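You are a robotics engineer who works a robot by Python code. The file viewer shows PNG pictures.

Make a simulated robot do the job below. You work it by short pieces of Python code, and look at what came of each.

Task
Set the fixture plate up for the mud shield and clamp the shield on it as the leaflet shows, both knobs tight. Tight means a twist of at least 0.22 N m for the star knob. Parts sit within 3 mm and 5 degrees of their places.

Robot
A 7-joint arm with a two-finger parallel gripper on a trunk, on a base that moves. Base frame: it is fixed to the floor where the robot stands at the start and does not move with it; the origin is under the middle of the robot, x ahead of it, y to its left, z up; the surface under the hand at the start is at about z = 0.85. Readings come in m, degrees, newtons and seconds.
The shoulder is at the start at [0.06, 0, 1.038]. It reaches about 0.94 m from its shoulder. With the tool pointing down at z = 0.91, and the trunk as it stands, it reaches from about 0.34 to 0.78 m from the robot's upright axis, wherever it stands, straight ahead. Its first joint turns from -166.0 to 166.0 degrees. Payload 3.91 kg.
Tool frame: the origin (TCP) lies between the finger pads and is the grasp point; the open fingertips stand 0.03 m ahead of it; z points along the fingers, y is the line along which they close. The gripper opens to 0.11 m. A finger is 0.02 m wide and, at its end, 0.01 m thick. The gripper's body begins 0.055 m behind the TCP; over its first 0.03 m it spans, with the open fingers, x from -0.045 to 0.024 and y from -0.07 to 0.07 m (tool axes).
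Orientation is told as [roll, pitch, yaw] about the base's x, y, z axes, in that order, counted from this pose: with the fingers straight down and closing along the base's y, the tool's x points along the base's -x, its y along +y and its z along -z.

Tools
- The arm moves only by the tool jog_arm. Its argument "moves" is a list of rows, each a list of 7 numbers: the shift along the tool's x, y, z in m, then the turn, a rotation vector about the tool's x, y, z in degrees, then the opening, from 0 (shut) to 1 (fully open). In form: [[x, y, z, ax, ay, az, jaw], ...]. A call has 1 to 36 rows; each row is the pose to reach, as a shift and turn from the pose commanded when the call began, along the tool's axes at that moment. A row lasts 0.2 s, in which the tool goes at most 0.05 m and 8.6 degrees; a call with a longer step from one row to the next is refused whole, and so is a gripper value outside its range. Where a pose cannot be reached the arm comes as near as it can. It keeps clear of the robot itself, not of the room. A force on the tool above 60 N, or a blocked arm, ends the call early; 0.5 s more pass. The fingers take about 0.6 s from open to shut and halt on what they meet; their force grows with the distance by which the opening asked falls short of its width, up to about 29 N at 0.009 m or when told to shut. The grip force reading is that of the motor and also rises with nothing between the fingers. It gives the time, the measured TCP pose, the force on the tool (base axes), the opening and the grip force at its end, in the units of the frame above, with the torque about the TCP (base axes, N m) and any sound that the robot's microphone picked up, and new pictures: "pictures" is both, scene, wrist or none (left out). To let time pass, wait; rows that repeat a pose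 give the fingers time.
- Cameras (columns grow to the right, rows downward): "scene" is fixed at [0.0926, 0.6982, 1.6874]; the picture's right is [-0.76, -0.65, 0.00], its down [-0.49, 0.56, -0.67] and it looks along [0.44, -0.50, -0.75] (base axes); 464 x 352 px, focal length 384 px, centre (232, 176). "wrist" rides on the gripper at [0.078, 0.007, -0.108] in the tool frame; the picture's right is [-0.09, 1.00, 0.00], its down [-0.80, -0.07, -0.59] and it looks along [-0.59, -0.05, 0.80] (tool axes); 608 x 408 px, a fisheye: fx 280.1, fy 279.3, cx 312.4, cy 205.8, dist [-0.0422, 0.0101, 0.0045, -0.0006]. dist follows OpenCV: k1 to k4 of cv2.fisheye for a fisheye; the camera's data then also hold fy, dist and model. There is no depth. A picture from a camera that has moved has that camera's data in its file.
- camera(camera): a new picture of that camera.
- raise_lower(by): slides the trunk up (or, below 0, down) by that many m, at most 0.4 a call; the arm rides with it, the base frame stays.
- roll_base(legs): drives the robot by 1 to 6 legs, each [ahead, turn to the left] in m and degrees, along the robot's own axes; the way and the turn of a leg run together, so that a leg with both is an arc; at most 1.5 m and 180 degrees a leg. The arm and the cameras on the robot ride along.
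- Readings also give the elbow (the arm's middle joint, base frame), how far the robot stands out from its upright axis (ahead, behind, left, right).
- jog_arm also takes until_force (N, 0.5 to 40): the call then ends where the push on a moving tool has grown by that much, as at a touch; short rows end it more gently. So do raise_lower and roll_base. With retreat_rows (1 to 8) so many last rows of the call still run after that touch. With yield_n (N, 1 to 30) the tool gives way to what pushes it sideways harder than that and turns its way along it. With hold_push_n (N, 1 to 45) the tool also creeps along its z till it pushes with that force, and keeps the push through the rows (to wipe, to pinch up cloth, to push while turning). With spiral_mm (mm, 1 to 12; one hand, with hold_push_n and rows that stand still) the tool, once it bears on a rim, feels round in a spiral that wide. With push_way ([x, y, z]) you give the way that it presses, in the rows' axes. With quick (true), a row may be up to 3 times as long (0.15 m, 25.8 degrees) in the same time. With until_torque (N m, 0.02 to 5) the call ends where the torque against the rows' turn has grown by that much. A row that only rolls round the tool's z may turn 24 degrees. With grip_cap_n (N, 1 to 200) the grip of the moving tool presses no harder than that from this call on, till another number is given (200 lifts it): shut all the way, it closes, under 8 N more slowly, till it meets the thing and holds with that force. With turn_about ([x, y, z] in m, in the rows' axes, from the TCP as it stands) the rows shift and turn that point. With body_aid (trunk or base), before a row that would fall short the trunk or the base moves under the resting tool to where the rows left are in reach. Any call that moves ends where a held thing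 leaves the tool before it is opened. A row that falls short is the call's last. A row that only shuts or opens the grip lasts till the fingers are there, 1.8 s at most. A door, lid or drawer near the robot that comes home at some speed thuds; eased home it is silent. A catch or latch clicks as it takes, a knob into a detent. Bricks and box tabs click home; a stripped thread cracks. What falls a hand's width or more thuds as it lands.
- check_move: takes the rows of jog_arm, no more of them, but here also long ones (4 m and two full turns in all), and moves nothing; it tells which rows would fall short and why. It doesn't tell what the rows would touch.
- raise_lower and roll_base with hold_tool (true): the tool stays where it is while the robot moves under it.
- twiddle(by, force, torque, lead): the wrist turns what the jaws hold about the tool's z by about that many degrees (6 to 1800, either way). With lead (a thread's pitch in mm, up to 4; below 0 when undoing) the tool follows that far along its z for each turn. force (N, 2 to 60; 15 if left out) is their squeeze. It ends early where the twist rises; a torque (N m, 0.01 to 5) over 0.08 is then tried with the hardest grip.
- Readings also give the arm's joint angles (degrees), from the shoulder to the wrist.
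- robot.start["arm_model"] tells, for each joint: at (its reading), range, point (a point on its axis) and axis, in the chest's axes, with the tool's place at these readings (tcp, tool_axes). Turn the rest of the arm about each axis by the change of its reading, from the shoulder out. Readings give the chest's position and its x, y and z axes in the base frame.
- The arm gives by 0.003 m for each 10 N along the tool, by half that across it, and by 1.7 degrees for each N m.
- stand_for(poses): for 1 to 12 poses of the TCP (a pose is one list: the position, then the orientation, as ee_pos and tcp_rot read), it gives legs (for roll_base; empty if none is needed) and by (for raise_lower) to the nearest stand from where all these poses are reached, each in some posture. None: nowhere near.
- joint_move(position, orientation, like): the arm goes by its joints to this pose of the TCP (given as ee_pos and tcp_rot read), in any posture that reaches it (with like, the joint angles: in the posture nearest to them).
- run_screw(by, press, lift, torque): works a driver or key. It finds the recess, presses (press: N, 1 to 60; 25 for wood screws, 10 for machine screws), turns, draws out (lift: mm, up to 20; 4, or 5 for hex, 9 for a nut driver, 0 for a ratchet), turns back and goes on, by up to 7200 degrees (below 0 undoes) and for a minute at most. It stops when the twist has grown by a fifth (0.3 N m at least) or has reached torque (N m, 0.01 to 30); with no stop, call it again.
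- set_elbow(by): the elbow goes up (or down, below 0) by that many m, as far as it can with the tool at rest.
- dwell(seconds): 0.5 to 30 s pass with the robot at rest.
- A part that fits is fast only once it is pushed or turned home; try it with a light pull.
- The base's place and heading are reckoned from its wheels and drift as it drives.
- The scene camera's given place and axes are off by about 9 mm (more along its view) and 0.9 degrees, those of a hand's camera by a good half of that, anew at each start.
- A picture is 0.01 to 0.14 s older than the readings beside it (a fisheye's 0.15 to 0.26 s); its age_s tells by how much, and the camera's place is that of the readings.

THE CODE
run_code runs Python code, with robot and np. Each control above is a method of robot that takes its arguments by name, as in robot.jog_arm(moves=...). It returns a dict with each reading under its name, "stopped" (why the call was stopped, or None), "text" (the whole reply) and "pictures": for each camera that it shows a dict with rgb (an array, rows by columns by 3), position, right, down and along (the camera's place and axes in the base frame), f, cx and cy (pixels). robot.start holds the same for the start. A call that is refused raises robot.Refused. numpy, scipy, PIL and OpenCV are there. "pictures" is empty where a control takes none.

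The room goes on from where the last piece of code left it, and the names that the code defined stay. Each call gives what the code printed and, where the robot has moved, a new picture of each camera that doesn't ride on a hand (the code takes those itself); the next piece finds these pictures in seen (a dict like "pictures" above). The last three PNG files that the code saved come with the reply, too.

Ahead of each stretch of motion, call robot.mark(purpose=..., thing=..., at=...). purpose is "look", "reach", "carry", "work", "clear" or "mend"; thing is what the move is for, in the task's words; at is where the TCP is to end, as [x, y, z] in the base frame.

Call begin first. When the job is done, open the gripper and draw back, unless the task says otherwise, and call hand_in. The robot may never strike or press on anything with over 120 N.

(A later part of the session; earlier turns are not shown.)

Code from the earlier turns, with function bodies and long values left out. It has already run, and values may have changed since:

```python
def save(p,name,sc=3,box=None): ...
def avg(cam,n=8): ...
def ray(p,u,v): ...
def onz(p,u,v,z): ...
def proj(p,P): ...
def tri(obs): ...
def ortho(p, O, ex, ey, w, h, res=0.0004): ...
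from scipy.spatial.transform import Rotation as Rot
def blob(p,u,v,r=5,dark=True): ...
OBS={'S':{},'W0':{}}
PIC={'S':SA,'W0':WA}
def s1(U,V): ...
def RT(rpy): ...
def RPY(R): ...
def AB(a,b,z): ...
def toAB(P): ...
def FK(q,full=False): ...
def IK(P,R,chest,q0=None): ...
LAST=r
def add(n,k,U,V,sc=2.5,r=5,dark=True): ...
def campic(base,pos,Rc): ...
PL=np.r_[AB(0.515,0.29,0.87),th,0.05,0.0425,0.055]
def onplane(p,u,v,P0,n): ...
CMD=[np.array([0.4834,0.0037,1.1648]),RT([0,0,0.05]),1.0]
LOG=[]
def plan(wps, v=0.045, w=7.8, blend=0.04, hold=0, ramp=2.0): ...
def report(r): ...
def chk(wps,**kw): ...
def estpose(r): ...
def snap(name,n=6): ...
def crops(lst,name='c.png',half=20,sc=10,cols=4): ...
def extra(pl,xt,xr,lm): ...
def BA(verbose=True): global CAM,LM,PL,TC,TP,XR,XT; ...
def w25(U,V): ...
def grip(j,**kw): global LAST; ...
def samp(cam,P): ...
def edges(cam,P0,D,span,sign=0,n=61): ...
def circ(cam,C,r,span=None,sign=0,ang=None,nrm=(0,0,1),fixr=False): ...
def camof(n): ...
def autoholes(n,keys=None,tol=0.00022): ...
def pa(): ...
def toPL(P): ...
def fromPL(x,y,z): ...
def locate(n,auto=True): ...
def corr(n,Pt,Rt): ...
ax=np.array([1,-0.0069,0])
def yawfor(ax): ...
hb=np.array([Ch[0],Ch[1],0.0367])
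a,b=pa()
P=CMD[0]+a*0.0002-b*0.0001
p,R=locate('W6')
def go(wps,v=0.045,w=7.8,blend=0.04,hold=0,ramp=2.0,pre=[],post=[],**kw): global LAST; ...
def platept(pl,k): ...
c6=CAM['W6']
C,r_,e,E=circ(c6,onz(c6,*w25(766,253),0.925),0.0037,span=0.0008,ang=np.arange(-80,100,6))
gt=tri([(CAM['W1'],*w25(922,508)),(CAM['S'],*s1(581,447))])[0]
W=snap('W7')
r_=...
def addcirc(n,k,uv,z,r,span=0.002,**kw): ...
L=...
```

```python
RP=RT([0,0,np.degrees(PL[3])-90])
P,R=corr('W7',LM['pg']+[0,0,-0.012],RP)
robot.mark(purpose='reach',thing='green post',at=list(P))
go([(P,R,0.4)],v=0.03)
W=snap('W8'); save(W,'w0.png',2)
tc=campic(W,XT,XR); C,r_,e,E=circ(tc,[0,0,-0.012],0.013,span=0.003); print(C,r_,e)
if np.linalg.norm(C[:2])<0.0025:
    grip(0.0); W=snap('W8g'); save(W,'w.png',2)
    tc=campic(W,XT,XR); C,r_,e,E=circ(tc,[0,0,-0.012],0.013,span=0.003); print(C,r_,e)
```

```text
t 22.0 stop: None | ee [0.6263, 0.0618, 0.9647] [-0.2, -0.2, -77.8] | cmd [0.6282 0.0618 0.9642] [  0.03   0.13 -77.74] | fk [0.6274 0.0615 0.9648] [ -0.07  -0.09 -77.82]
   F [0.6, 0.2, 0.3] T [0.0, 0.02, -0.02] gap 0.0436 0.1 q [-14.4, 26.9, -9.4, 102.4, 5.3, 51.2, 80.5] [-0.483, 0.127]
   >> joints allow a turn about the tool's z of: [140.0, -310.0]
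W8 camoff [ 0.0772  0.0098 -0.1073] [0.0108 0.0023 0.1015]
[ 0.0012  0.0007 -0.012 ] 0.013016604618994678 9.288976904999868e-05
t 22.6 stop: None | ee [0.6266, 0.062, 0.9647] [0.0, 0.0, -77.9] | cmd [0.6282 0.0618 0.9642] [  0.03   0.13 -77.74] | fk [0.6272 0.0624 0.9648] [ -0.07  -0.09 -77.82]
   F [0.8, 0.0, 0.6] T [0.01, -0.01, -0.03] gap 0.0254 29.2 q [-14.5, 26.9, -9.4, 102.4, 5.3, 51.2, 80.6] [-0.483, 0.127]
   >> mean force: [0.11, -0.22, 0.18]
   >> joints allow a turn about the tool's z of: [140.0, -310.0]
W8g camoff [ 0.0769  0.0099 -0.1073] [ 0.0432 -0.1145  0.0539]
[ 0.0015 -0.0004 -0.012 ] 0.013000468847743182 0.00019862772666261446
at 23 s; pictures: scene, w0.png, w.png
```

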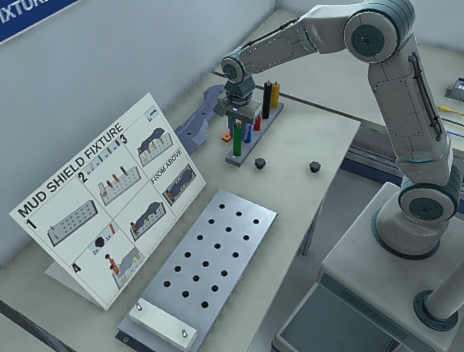

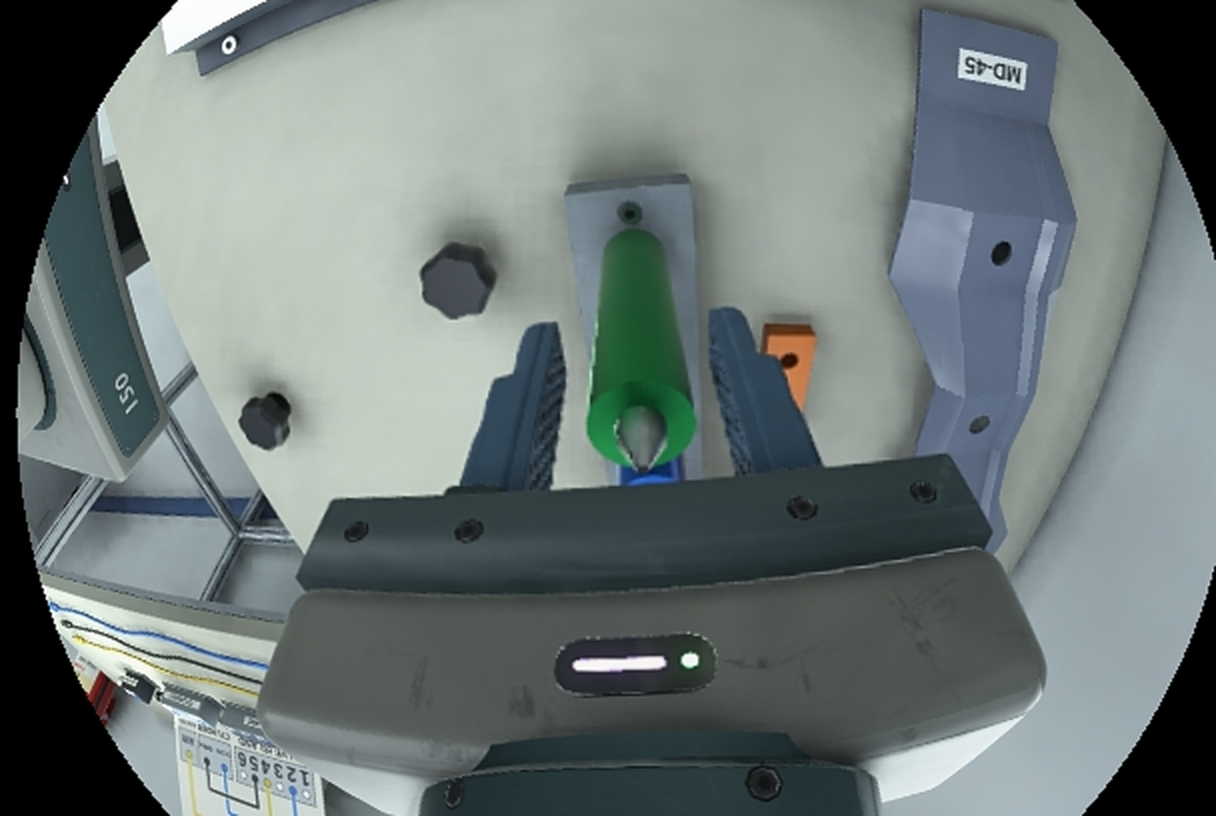

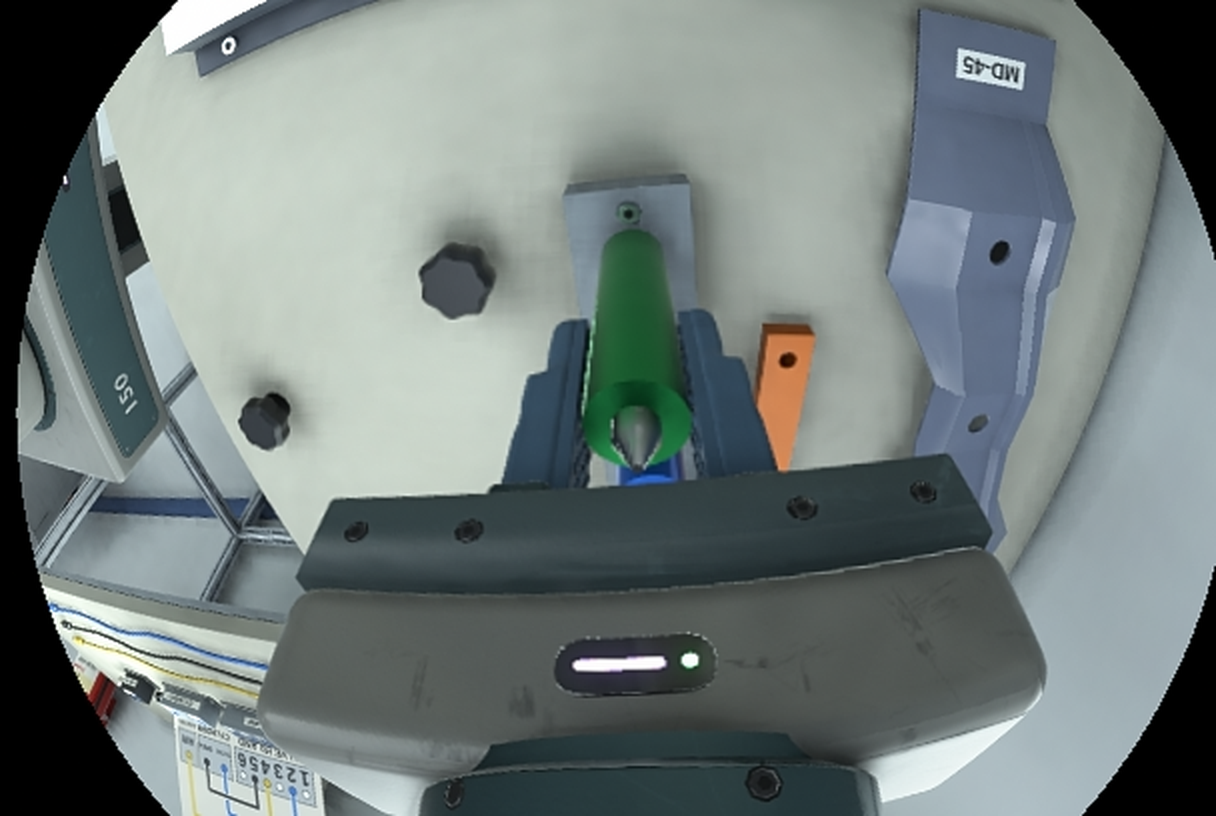

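```python
tgt=LM['h14']; robot.mark(purpose='carry',thing='green post',at=[tgt[0],tgt[1],0.965])
off=RP@np.array([0.0014,0,0]); T=np.array([tgt[0],tgt[1],0])-off
go([(CMD[0]+[0,0,0.065],None,None),(T+[0,0,1.03],RP,None),(T+[0,0,0.997],None,None)],blend=0.03,ramp=3,v=0.04,hold=1)
W=snap('W9'); save(W,'w.png',2.5); p,R=locate('W9')
```

```text
t 25.6 stop: None | ee [0.4683, 0.2844, 0.9955] [-0.1, 0.0, -77.9] | cmd [0.4677 0.2834 0.997 ] [  0.     0.   -77.76] | fk [0.4677 0.2843 0.9969] [ -0.06  -0.08 -77.84]
   F [0.0, 0.4, -2.7] T [0.03, 0.02, -0.02] gap 0.0254 28.9 q [-41.1, 16.5, -1.0, 112.3, 0.3, 51.3, 117.8] [-0.483, 0.127]
   >> joints allow a turn about the tool's z of: [60.0, -350.0]
W9 camoff [ 0.0775  0.0083 -0.1077] [ 0.0082 -0.176  -0.0506]
[('h02', np.float64(8.09), [-1.0, 0.1]), ('h03', np.float64(8.03), [-0.9, 0.1]), ('h04', np.float64(7.97), [-0.9, 0.1]), ('h13', np.float64(8.1), [-0.8, 0.1]), ('h23', np.float64(8.06), [-0.6, 0.2]), ('h24', np.float64(7.97), [-0.6, 0.2]), ('h25', np.float64(7.85), [-0.7, 0.4])]
W9 located [0.4686 0.2842 0.9962] [ -0.05  -0.1  -77.91] d [ 0.7 -0.1 -0.2] [-0.05 -0.04 -0.04] rms 0.09484401164837276 7
at 26 s; pictures: scene, w.png
```

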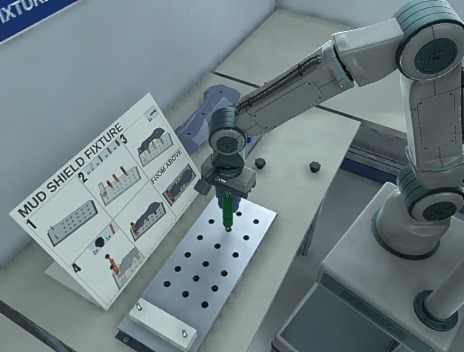

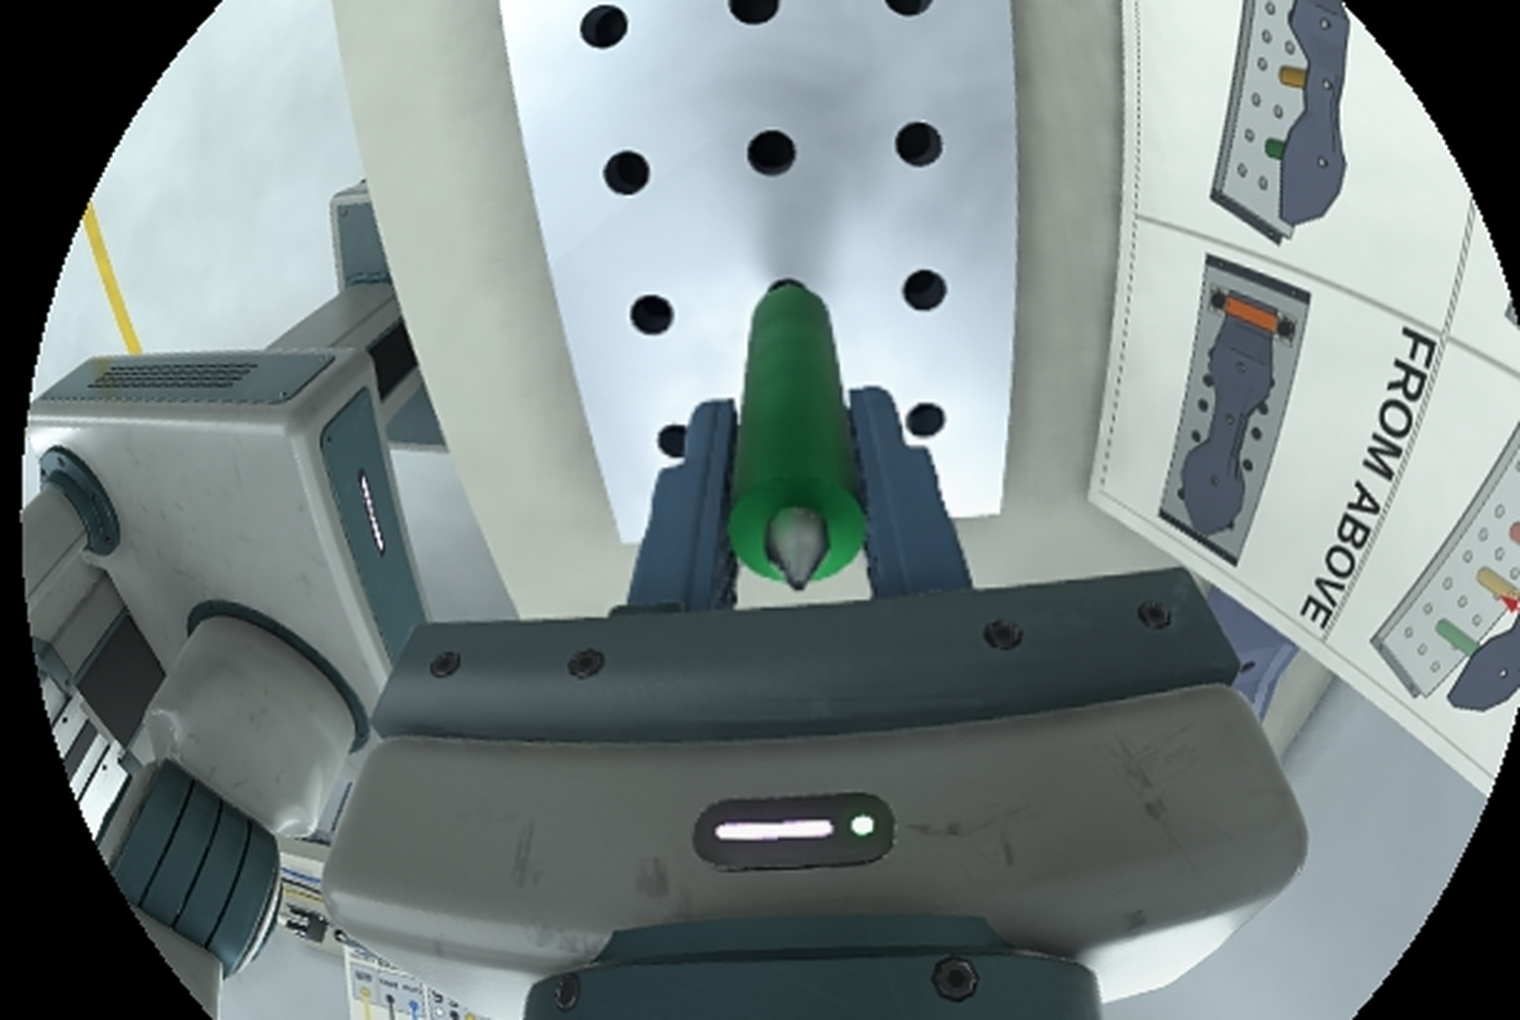

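```python
OBS['W7']['rs']=blob(PIC['W7'],*w25(783,224),2.5); OBS['W8']['rs']=blob(PIC['W8'],630/2,214/2,3); OBS['W1']['rs']=blob(PIC['W1'],*w25(924,407),2)
print('rack screw',tri([(CAM[n],*OBS[n]['rs']) for n in ['W7','W1']]))
print('rack corners',tri([(CAM['S'],*s1(602,741)),(CAM['W1'],*w25(931,375)),(CAM['W7'],*w25(723,208))]))
for z in (0.866,0.868,0.870,0.872):
    C,r_,e,E=circ(CAM['W3'],[*LM['pr'][:2],z],0.013,span=0.002,ang=np.arange(100,230,6),fixr=True); print(z,C-LM['pr'],e)
def foot(n,zb,zt):
    tc=campic(PIC[n],XT,XR)
    Cb,r_,e,E=circ(tc,[0.001,0,zb],0.013,span=0.002,ang=np.r_[np.arange(-84,-35,4),np.arange(40,90,4)],fixr=True)
    Ct,r2,e2,E2=circ(tc,[0.001,0,zt],0.013,span=0.002,fixr=True)
    print(n,'foot',Cb,round(e*1000,2),'top',Ct,round(e2*1000,2)); return Cb,Ct,[(tc,*proj(tc,Cb),proj(tc,E)),(tc,*proj(tc,Ct),proj(tc,E2))]
L=[]
for n in ['W8','W8g','W9']:
    Cb,Ct,l=foot(n,0.0945,-0.012); L+=l[:1]
crops(L+l[1:],half=32,sc=6)
print(toPL(p+R@Cb)-toPL(tgt))
save(seen['scene'],'s.png',10,(200,180,260,245))
```

```text
rack screw (array([0.6234, 0.0828, 0.8696]), [array([-0.1, -0.1]), array([-0.1,  0.1])])
rack corners (array([0.5976, 0.0874, 0.8687]), [array([-0.5, -0.3]), array([-0.2, -0.7]), array([-0.3,  0.2])])
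0.866 [-0.0014  0.     -0.0584] 3.694640166377033e-05
0.868 [-0.0026  0.     -0.0564] 4.216578367445111e-05
0.87 [-0.0035  0.     -0.0544] 3.389647878403266e-05
0.872 [-0.0036 -0.0003 -0.0524] 0.00013440122096033957
W8 foot [0.0028 0.0007 0.0945] 0.11 top [ 0.0012  0.0007 -0.012 ] 0.08
W8g foot [0.0029 0.0002 0.0945] 0.14 top [ 0.0015 -0.0004 -0.012 ] 0.11
W9 foot [0.0025 0.0003 0.0945] 0.14 top [ 0.0015 -0.0002 -0.012 ] 0.07
[0.0012 0.0016 0.0311]
at 26 s; pictures: c.png, s.png
```

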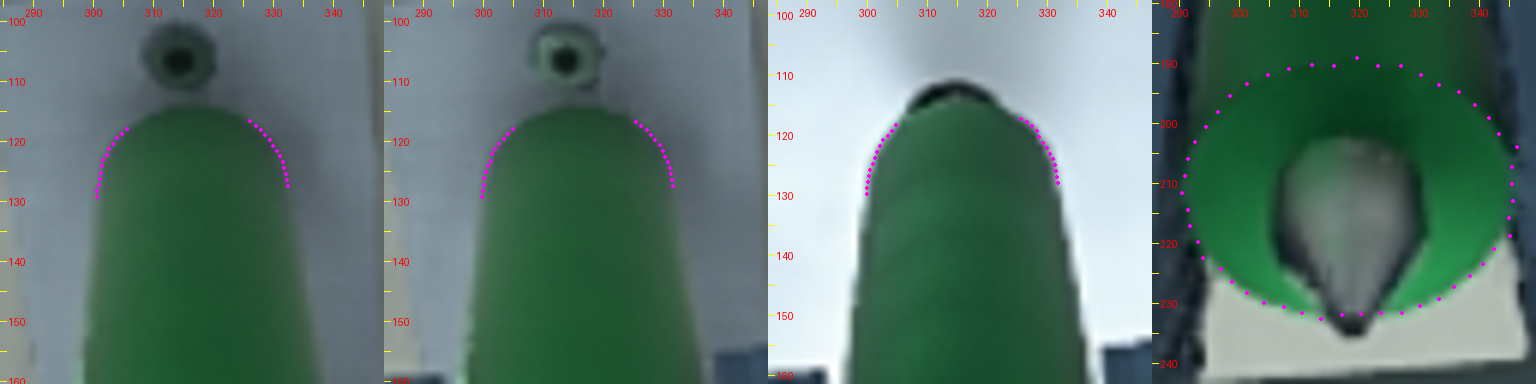

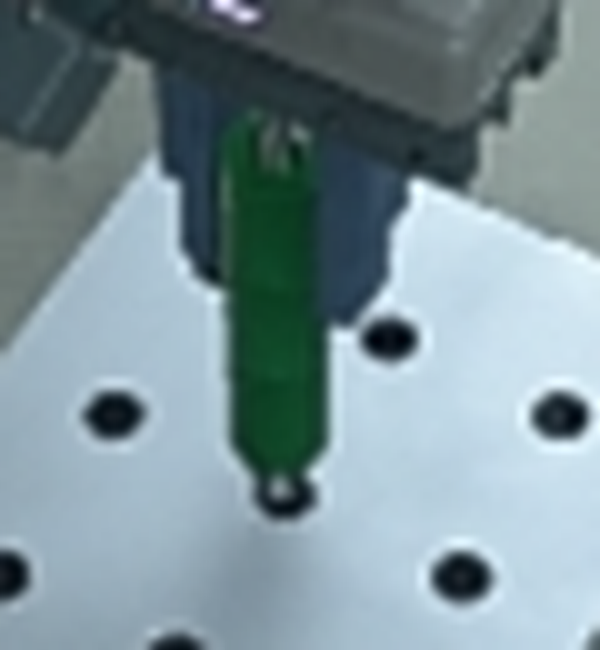

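```python
def insert(n,foot_t,tgt,depth,force=10,v=0.005):
    p,R=TP[n]; e=tgt-(p+R@np.array(foot_t)); print('err',e); e[2]=0
    return go([(CMD[0]+e+[0,0,-0.005],None,None),(CMD[0]+e+[0,0,-depth],None,None)],v=v,ramp=0,blend=0.002,until_force=force)
r=insert('W9',[0.0015,0.0002,0.0975],tgt,0.034,12)
W=snap('W10'); save(W,'w.png',2); p,R=locate('W10')
Cb,Ct,l=foot('W10',0.0975,-0.012); print(toPL(p+R@Cb),toPL(p+R@Ct))
```

```text
err [-0.001  -0.0008 -0.0281]
t 27.8 stop: stopped in row 7: the force on the tool changed by as much as was asked; the commanded pose now lies on the row's line, as far along as the tool got | ee [0.4665, 0.2837, 0.9689] [0.0, 0.0, -77.9] | cmd [0.4668 0.2826 0.9692] [  0.     0.   -77.76] | fk [0.4674 0.2828 0.9694] [  0.07  -0.11 -77.84]
   F [1.1, 0.1, -0.4] T [0.0, -0.04, -0.02] gap 0.0254 29.0 q [-41.1, 18.7, -1.1, 114.4, 0.3, 46.9, 117.7] [-0.483, 0.127]
   >> joints allow a turn about the tool's z of: [60.0, -350.0]
   >> stopped in row 7: the force on the tool changed by as much as was asked; the commanded pose now lies on the row's line, as far along as the tool got
W10 camoff [ 0.0773  0.0098 -0.1079] [ 0.0645 -0.2042 -0.031 ]
[('h03', np.float64(8.1), [-0.9, -0.3]), ('h04', np.float64(8.06), [-0.8, -0.4]), ('h13', np.float64(8.07), [-0.7, -0.2]), ('h23', np.float64(8.08), [-0.4, -0.1]), ('h24', np.float64(8.08), [-0.5, -0.2])]
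W10 located [0.4677 0.2832 0.9686] [  0.06  -0.07 -77.88] d [ 0.6  0.1 -0.6] [-0.02 -0.02 -0.01] rms 0.05768591937162335 5
W10 foot [0.0017 0.     0.0975] 0.09 top [ 0.0015 -0.0001 -0.012 ] 0.15
[ 0.     -0.1101  0.0005] [-0.0002 -0.1103  0.11  ]
at 28 s; pictures: scene, w.png
```

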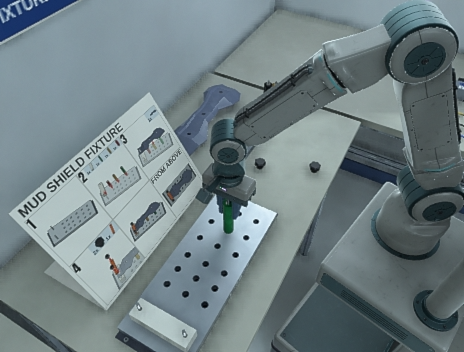

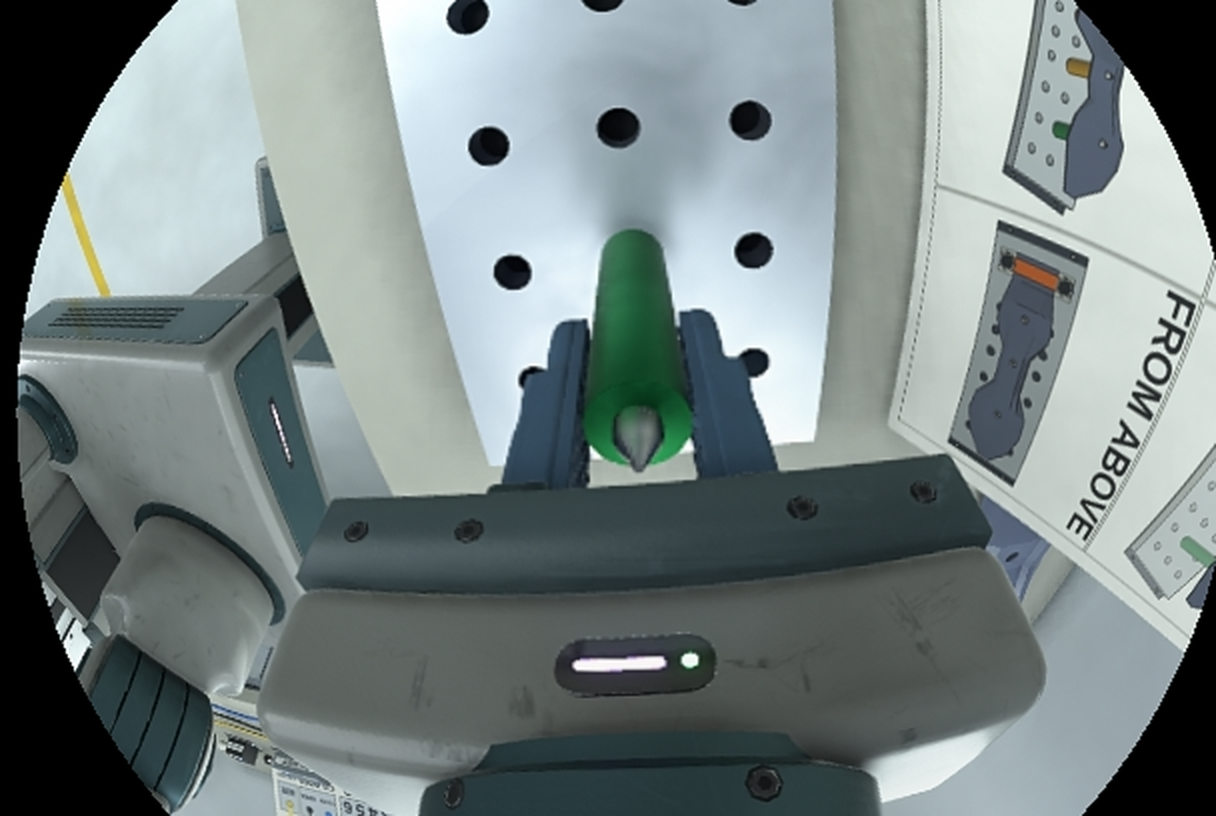

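```python
py=LM['pr']+(LM['pr']-LM['pg']); py[2]=0.955
_=addcirc('S','py',s1(887,117),0.955,0.013,span=0.004,fixr=True); print(py)
robot.mark(purpose='clear',thing='green post',at=list(CMD[0]+[0,0,0.08]))
grip(0.42)
G=py+[0,0,-0.005]
robot.mark(purpose='reach',thing='yellow post',at=list(G))
go([(CMD[0]+[0,0,0.105],None,None),([G[0],G[1],1.085],RP,None),([G[0],G[1],1.015],None,None)],blend=0.035,hold=1)
W=snap('W11'); save(W,'w.png',2.5)
L=[addcirc('W11','py',proj(camof('W11'),py),0.955,0.013,span=0.003)]; crops(L,half=35,sc=5)
```

```text
S py [ 0.6809 -0.1866  0.955 ] 13.0 0.02
[ 0.6855 -0.1916  0.955 ]
t 28.4 stop: None | ee [0.4651, 0.283, 0.9696] [0.0, -0.1, -77.9] | cmd [0.4668 0.2826 0.9692] [  0.     0.   -77.76] | fk [0.466  0.2827 0.9684] [ -0.02  -0.15 -77.84]
   F [-0.4, -0.4, 0.2] T [-0.01, -0.01, 0.0] gap 0.0463 0.1 q [-41.2, 18.7, -1.1, 114.6, 0.3, 46.8, 117.8] [-0.483, 0.127]
   >> mean force: [0.05, -0.41, 0.0]
   >> joints allow a turn about the tool's z of: [60.0, -350.0]
t 32.3 stop: None | ee [0.6846, -0.1914, 1.014] [0.0, 0.0, -77.9] | cmd [ 0.6855 -0.1916  1.015 ] [  0.     0.   -77.76] | fk [ 0.6844 -0.1911  1.0139] [ -0.    -0.11 -77.93]
   F [0.8, 0.2, -0.4] T [0.05, -0.02, 0.0] gap 0.0463 0.1 q [7.7, 36.2, -17.9, 78.9, 11.3, 66.6, 51.1] [-0.483, 0.127]
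   >> joints allow a turn about the tool's z of: [150.0, -260.0]
W11 camoff [ 0.0777  0.008  -0.1074] [ 0.0315 -0.0322 -0.0337]
W11 py [ 0.6825 -0.1892  0.955 ] 12.71 0.042
at 32 s; pictures: scene, w.png, c.png
```

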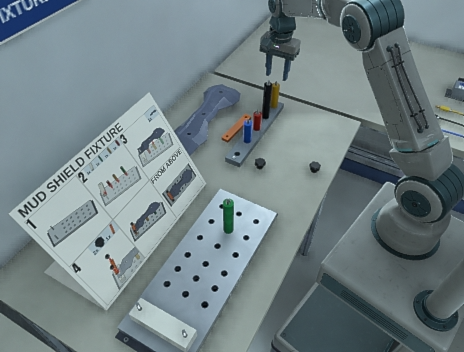

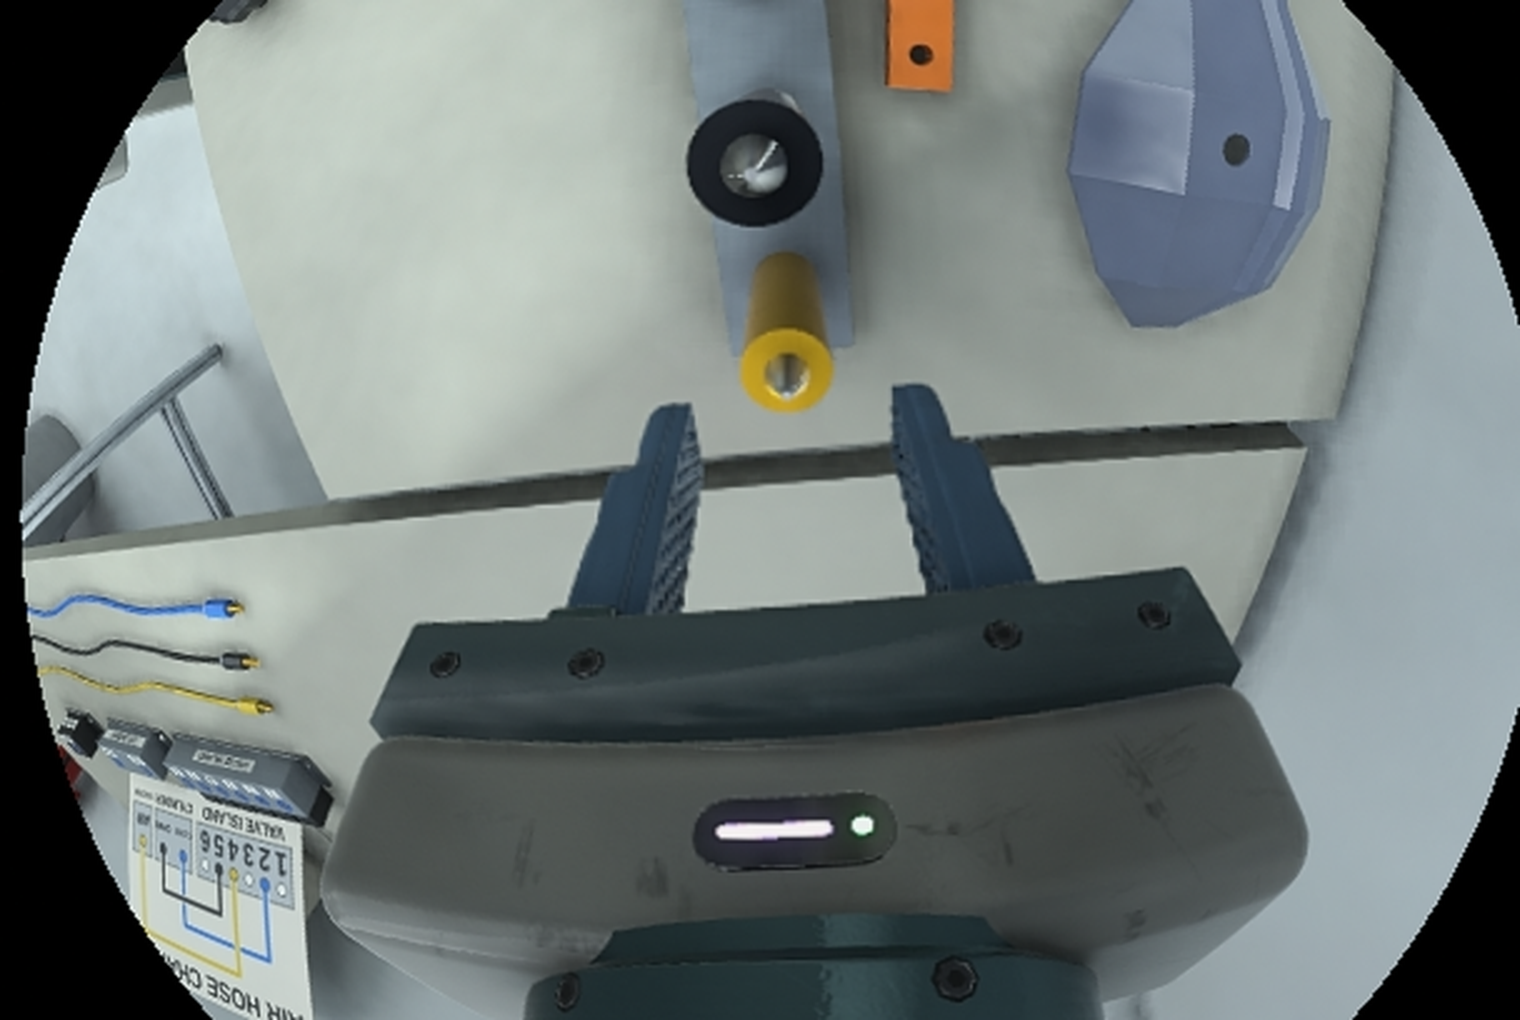

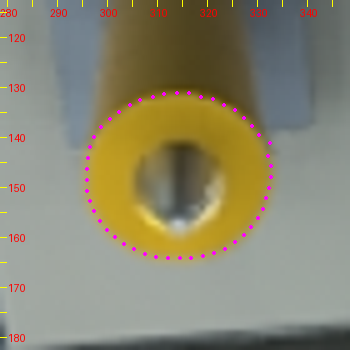

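```python
add('W11','or2',921,54,r=7); add('W11','sh3',1236,149,r=9)
BA(False); print({k:LM[k] for k in ['py','pr','sh1','sh2','sh3','or1','or2']})
P,R=corr('W11',LM['py']+[0,0,-0.004],RP)
go([(P,R,0.4)],v=0.03)
W=snap('W12'); save(W,'w0.png',2)
tc=campic(W,XT,XR); C,r_,e,E=circ(tc,[0,0,-0.004],0.013,span=0.003); print(C,r_,e)
if np.linalg.norm(C[:2])<0.0025:
    grip(0.0); W=snap('W12g'); save(W,'w.png',2)
    Cb,Ct,l=foot('W12g',0.081,-0.004)
```

```text
{'py': array([ 0.6826, -0.1907,  0.9524]), 'pr': array([ 0.6564, -0.0636,  0.9248]), 'sh1': array([0.7939, 0.1015, 0.8724]), 'sh2': array([0.8139, 0.0152, 0.8874]), 'sh3': array([ 0.8364, -0.0943,  0.9023]), 'or1': array([0.7086, 0.019 , 0.8572]), 'or2': array([ 0.7223, -0.0921,  0.8572])}
t 33.6 stop: None | ee [0.6841, -0.1894, 0.9495] [0.1, -0.2, -77.8] | cmd [ 0.6837 -0.1906  0.9499] [  0.04   0.08 -77.56] | fk [ 0.6839 -0.1897  0.9498] [  0.04  -0.06 -77.88]
   F [0.2, -0.3, 0.1] T [0.05, 0.02, -0.02] gap 0.0437 0.0 q [8.0, 39.9, -16.9, 83.5, 12.6, 58.4, 50.1] [-0.483, 0.127]
   >> joints allow a turn about the tool's z of: [150.0, -270.0]
W12 camoff [ 0.0776  0.0082 -0.1072] [ 0.1843 -0.0684  0.0336]
[ 0.0015 -0.0013 -0.004 ] 0.012735986674900815 0.00010191098677940491
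t 34.1 stop: None | ee [0.6844, -0.1893, 0.9491] [0.0, -0.2, -77.5] | cmd [ 0.6837 -0.1906  0.9499] [  0.04   0.08 -77.56] | fk [ 0.6842 -0.1893  0.9487] [ -0.01  -0.1  -77.45]
   F [0.2, 0.3, 0.4] T [-0.01, -0.05, 0.04] gap 0.0253 29.0 q [8.0, 40.0, -16.8, 83.5, 12.5, 58.3, 49.8] [-0.483, 0.127]
   >> mean force: [-0.06, 0.29, 0.14]
   >> joints allow a turn about the tool's z of: [150.0, -270.0]
W12g camoff [ 0.0767  0.0094 -0.1081] [-0.0174 -0.0352  0.0287]
W12g foot [ 0.0023 -0.0013  0.081 ] 0.23 top [ 0.0002  0.0004 -0.004 ] 0.19
at 34 s; pictures: scene, w0.png, w.png
```

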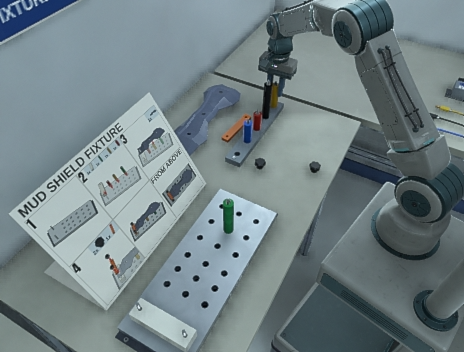

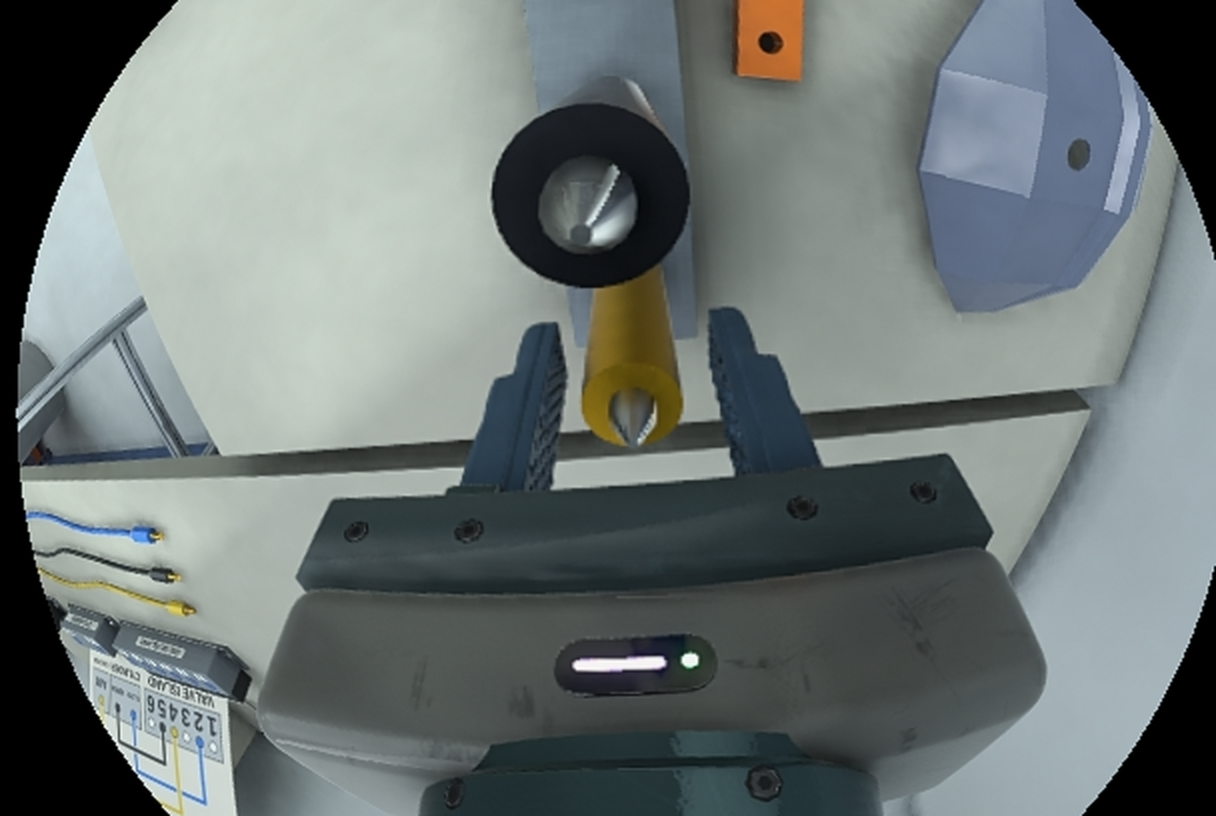

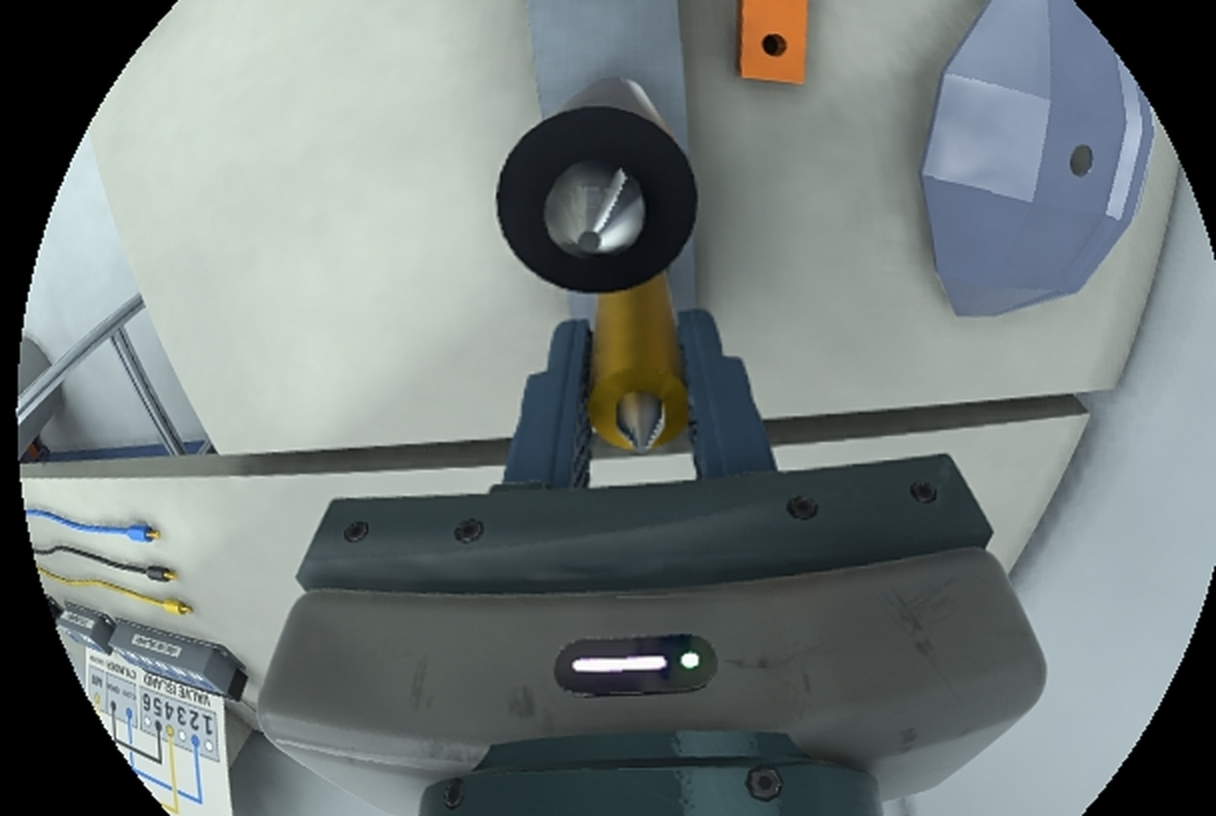

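```python
tgt=LM['h12']; robot.mark(purpose='carry',thing='yellow post',at=[tgt[0],tgt[1],0.953])
off=RP@np.array([0.0,0.0007,0]); T=np.array([tgt[0],tgt[1],0])-off
go([(CMD[0]*[1,1,0]+[0,0,1.14],None,None),(T+[0,0,1.135],RP,None),(T+[0,0,0.984],None,None)],blend=0.035,ramp=3,v=0.045,hold=1)
W=snap('W13'); save(W,'w.png',2.5); p,R=locate('W13')
Cb,Ct,l=foot('W13',0.082,-0.002); crops(l,half=32,sc=6); print(toPL(p+R@Cb)-toPL(tgt))
```

```text
t 39.5 stop: None | ee [0.4432, 0.3918, 0.9849] [0.0, -0.2, -77.6] | cmd [0.4432 0.3924 0.984 ] [  0.     0.   -77.76] | fk [0.4436 0.3913 0.9856] [ -0.01  -0.16 -77.53]
   F [1.0, -0.4, -2.2] T [-0.01, -0.02, 0.01] gap 0.0253 28.9 q [-48.3, 25.2, 4.1, 100.9, -2.3, 54.1, 130.9] [-0.483, 0.127]
   >> joints allow a turn about the tool's z of: [90.0, -350.0]
W13 camoff [ 0.0775  0.0095 -0.1074] [-0.0779  0.0484 -0.0347]
[('h00', np.float64(8.04), [-0.5, -0.5]), ('h01', np.float64(8.02), [-0.6, -0.4]), ('h02', np.float64(7.96), [-0.6, -0.4]), ('h10', np.float64(8.02), [-0.5, -0.4]), ('h11', np.float64(8.0), [-0.5, -0.5]), ('h20', np.float64(8.05), [-0.3, -0.5]), ('h21', np.float64(8.05), [-0.4, -0.4]), ('h22', np.float64(8.02), [-0.4, -0.4])]
W13 located [0.4439 0.3919 0.9853] [  0.    -0.19 -77.55] d [ 0.5  0.4 -0.1] [-0.01 -0.01  0.02] rms 0.07286528661029888 8
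W13 foot [-0.0006 -0.0005  0.082 ] 0.05 top [-0.0013 -0.     -0.002 ] 0.18
[-0.0005 -0.0015  0.0323]
at 40 s; pictures: scene, w.png, c.png
```

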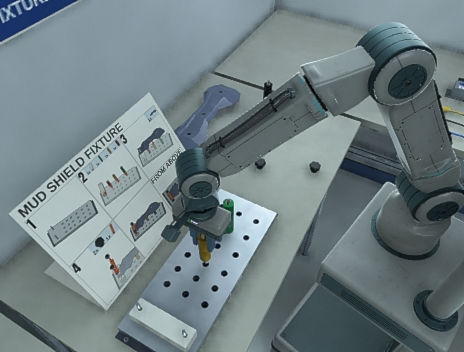

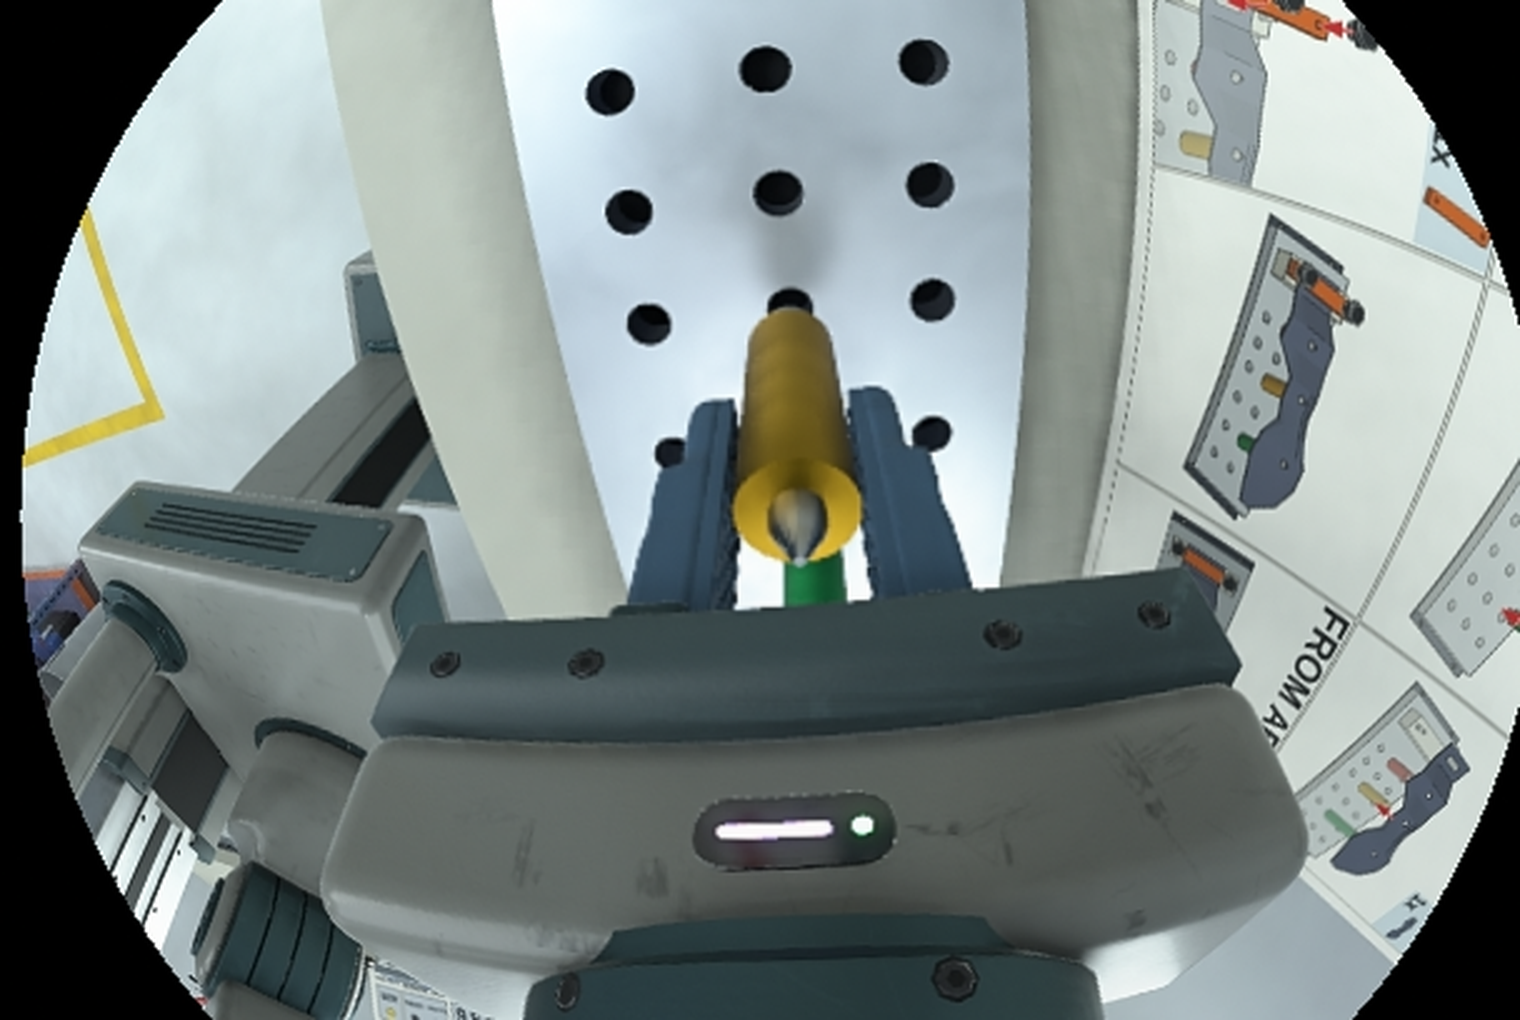

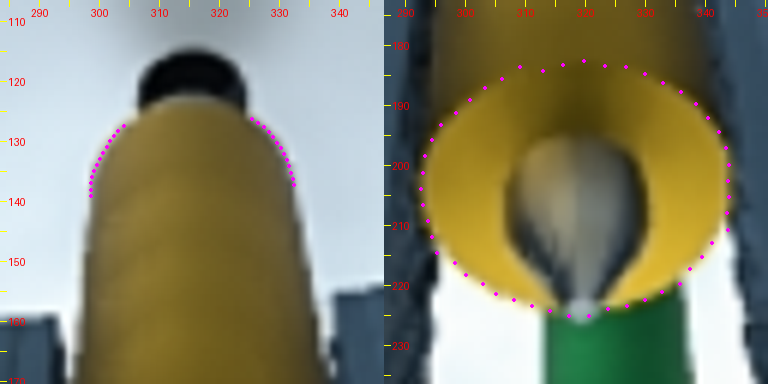

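```python
r=insert('W13',[-0.0006,-0.0005,0.082],tgt,0.038,12)
W=snap('W14'); save(W,'w.png',2); p,R=locate('W14')
Cb,Ct,l=foot('W14',0.082,-0.002); print(toPL(p+R@Cb),toPL(p+R@Ct))
# gripper's back side, from the scene picture
save(seen['scene'],'s.png',8,(150,160,260,290))
```

```text
err [ 0.0002  0.0016 -0.0323]
t 41.9 stop: stopped in row 8: the force on the tool changed by as much as was asked; the commanded pose now lies on the row's line, as far along as the tool got | ee [0.4434, 0.3932, 0.9524] [-0.2, -0.4, -77.4] | cmd [0.4434 0.3939 0.9528] [  0.     0.   -77.76] | fk [0.444  0.3937 0.953 ] [ -0.24  -0.35 -77.53]
   F [-0.7, -1.4, 1.3] T [-0.17, 0.09, -0.01] gap 0.0253 29.4 q [-48.7, 28.2, 3.8, 102.1, -2.5, 50.2, 131.2] [-0.483, 0.127]
   >> joints allow a turn about the tool's z of: [90.0, -350.0]
   >> stopped in row 8: the force on the tool changed by as much as was asked; the commanded pose now lies on the row's line, as far along as the tool got
W14 camoff [ 0.0771  0.0095 -0.1081] [-0.0536 -0.0347  0.0481]
[('h00', np.float64(8.08), [-0.8, -0.4]), ('h01', np.float64(8.01), [-0.7, -0.3]), ('h02', np.float64(7.99), [-0.7, -0.1]), ('h10', np.float64(8.08), [-0.8, -0.4]), ('h11', np.float64(8.05), [-0.7, -0.3]), ('h20', np.float64(8.08), [-0.7, -0.3]), ('h21', np.float64(8.06), [-0.8, -0.2]), ('h22', np.float64(8.08), [-0.8, 0.0])]
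W14 located [0.4444 0.3939 0.953 ] [ -0.2   -0.42 -77.52] d [0.7 0.3 0.2] [-0.03 -0.03 -0.06] rms 0.07972144675712645 8
W14 foot [-0.0005 -0.0004  0.082 ] 0.06 top [-0.0012 -0.     -0.002 ] 0.13
[0.0002 0.0001 0.0001] [0.0009 0.0001 0.0841]
at 42 s; pictures: scene, w.png, s.png
```

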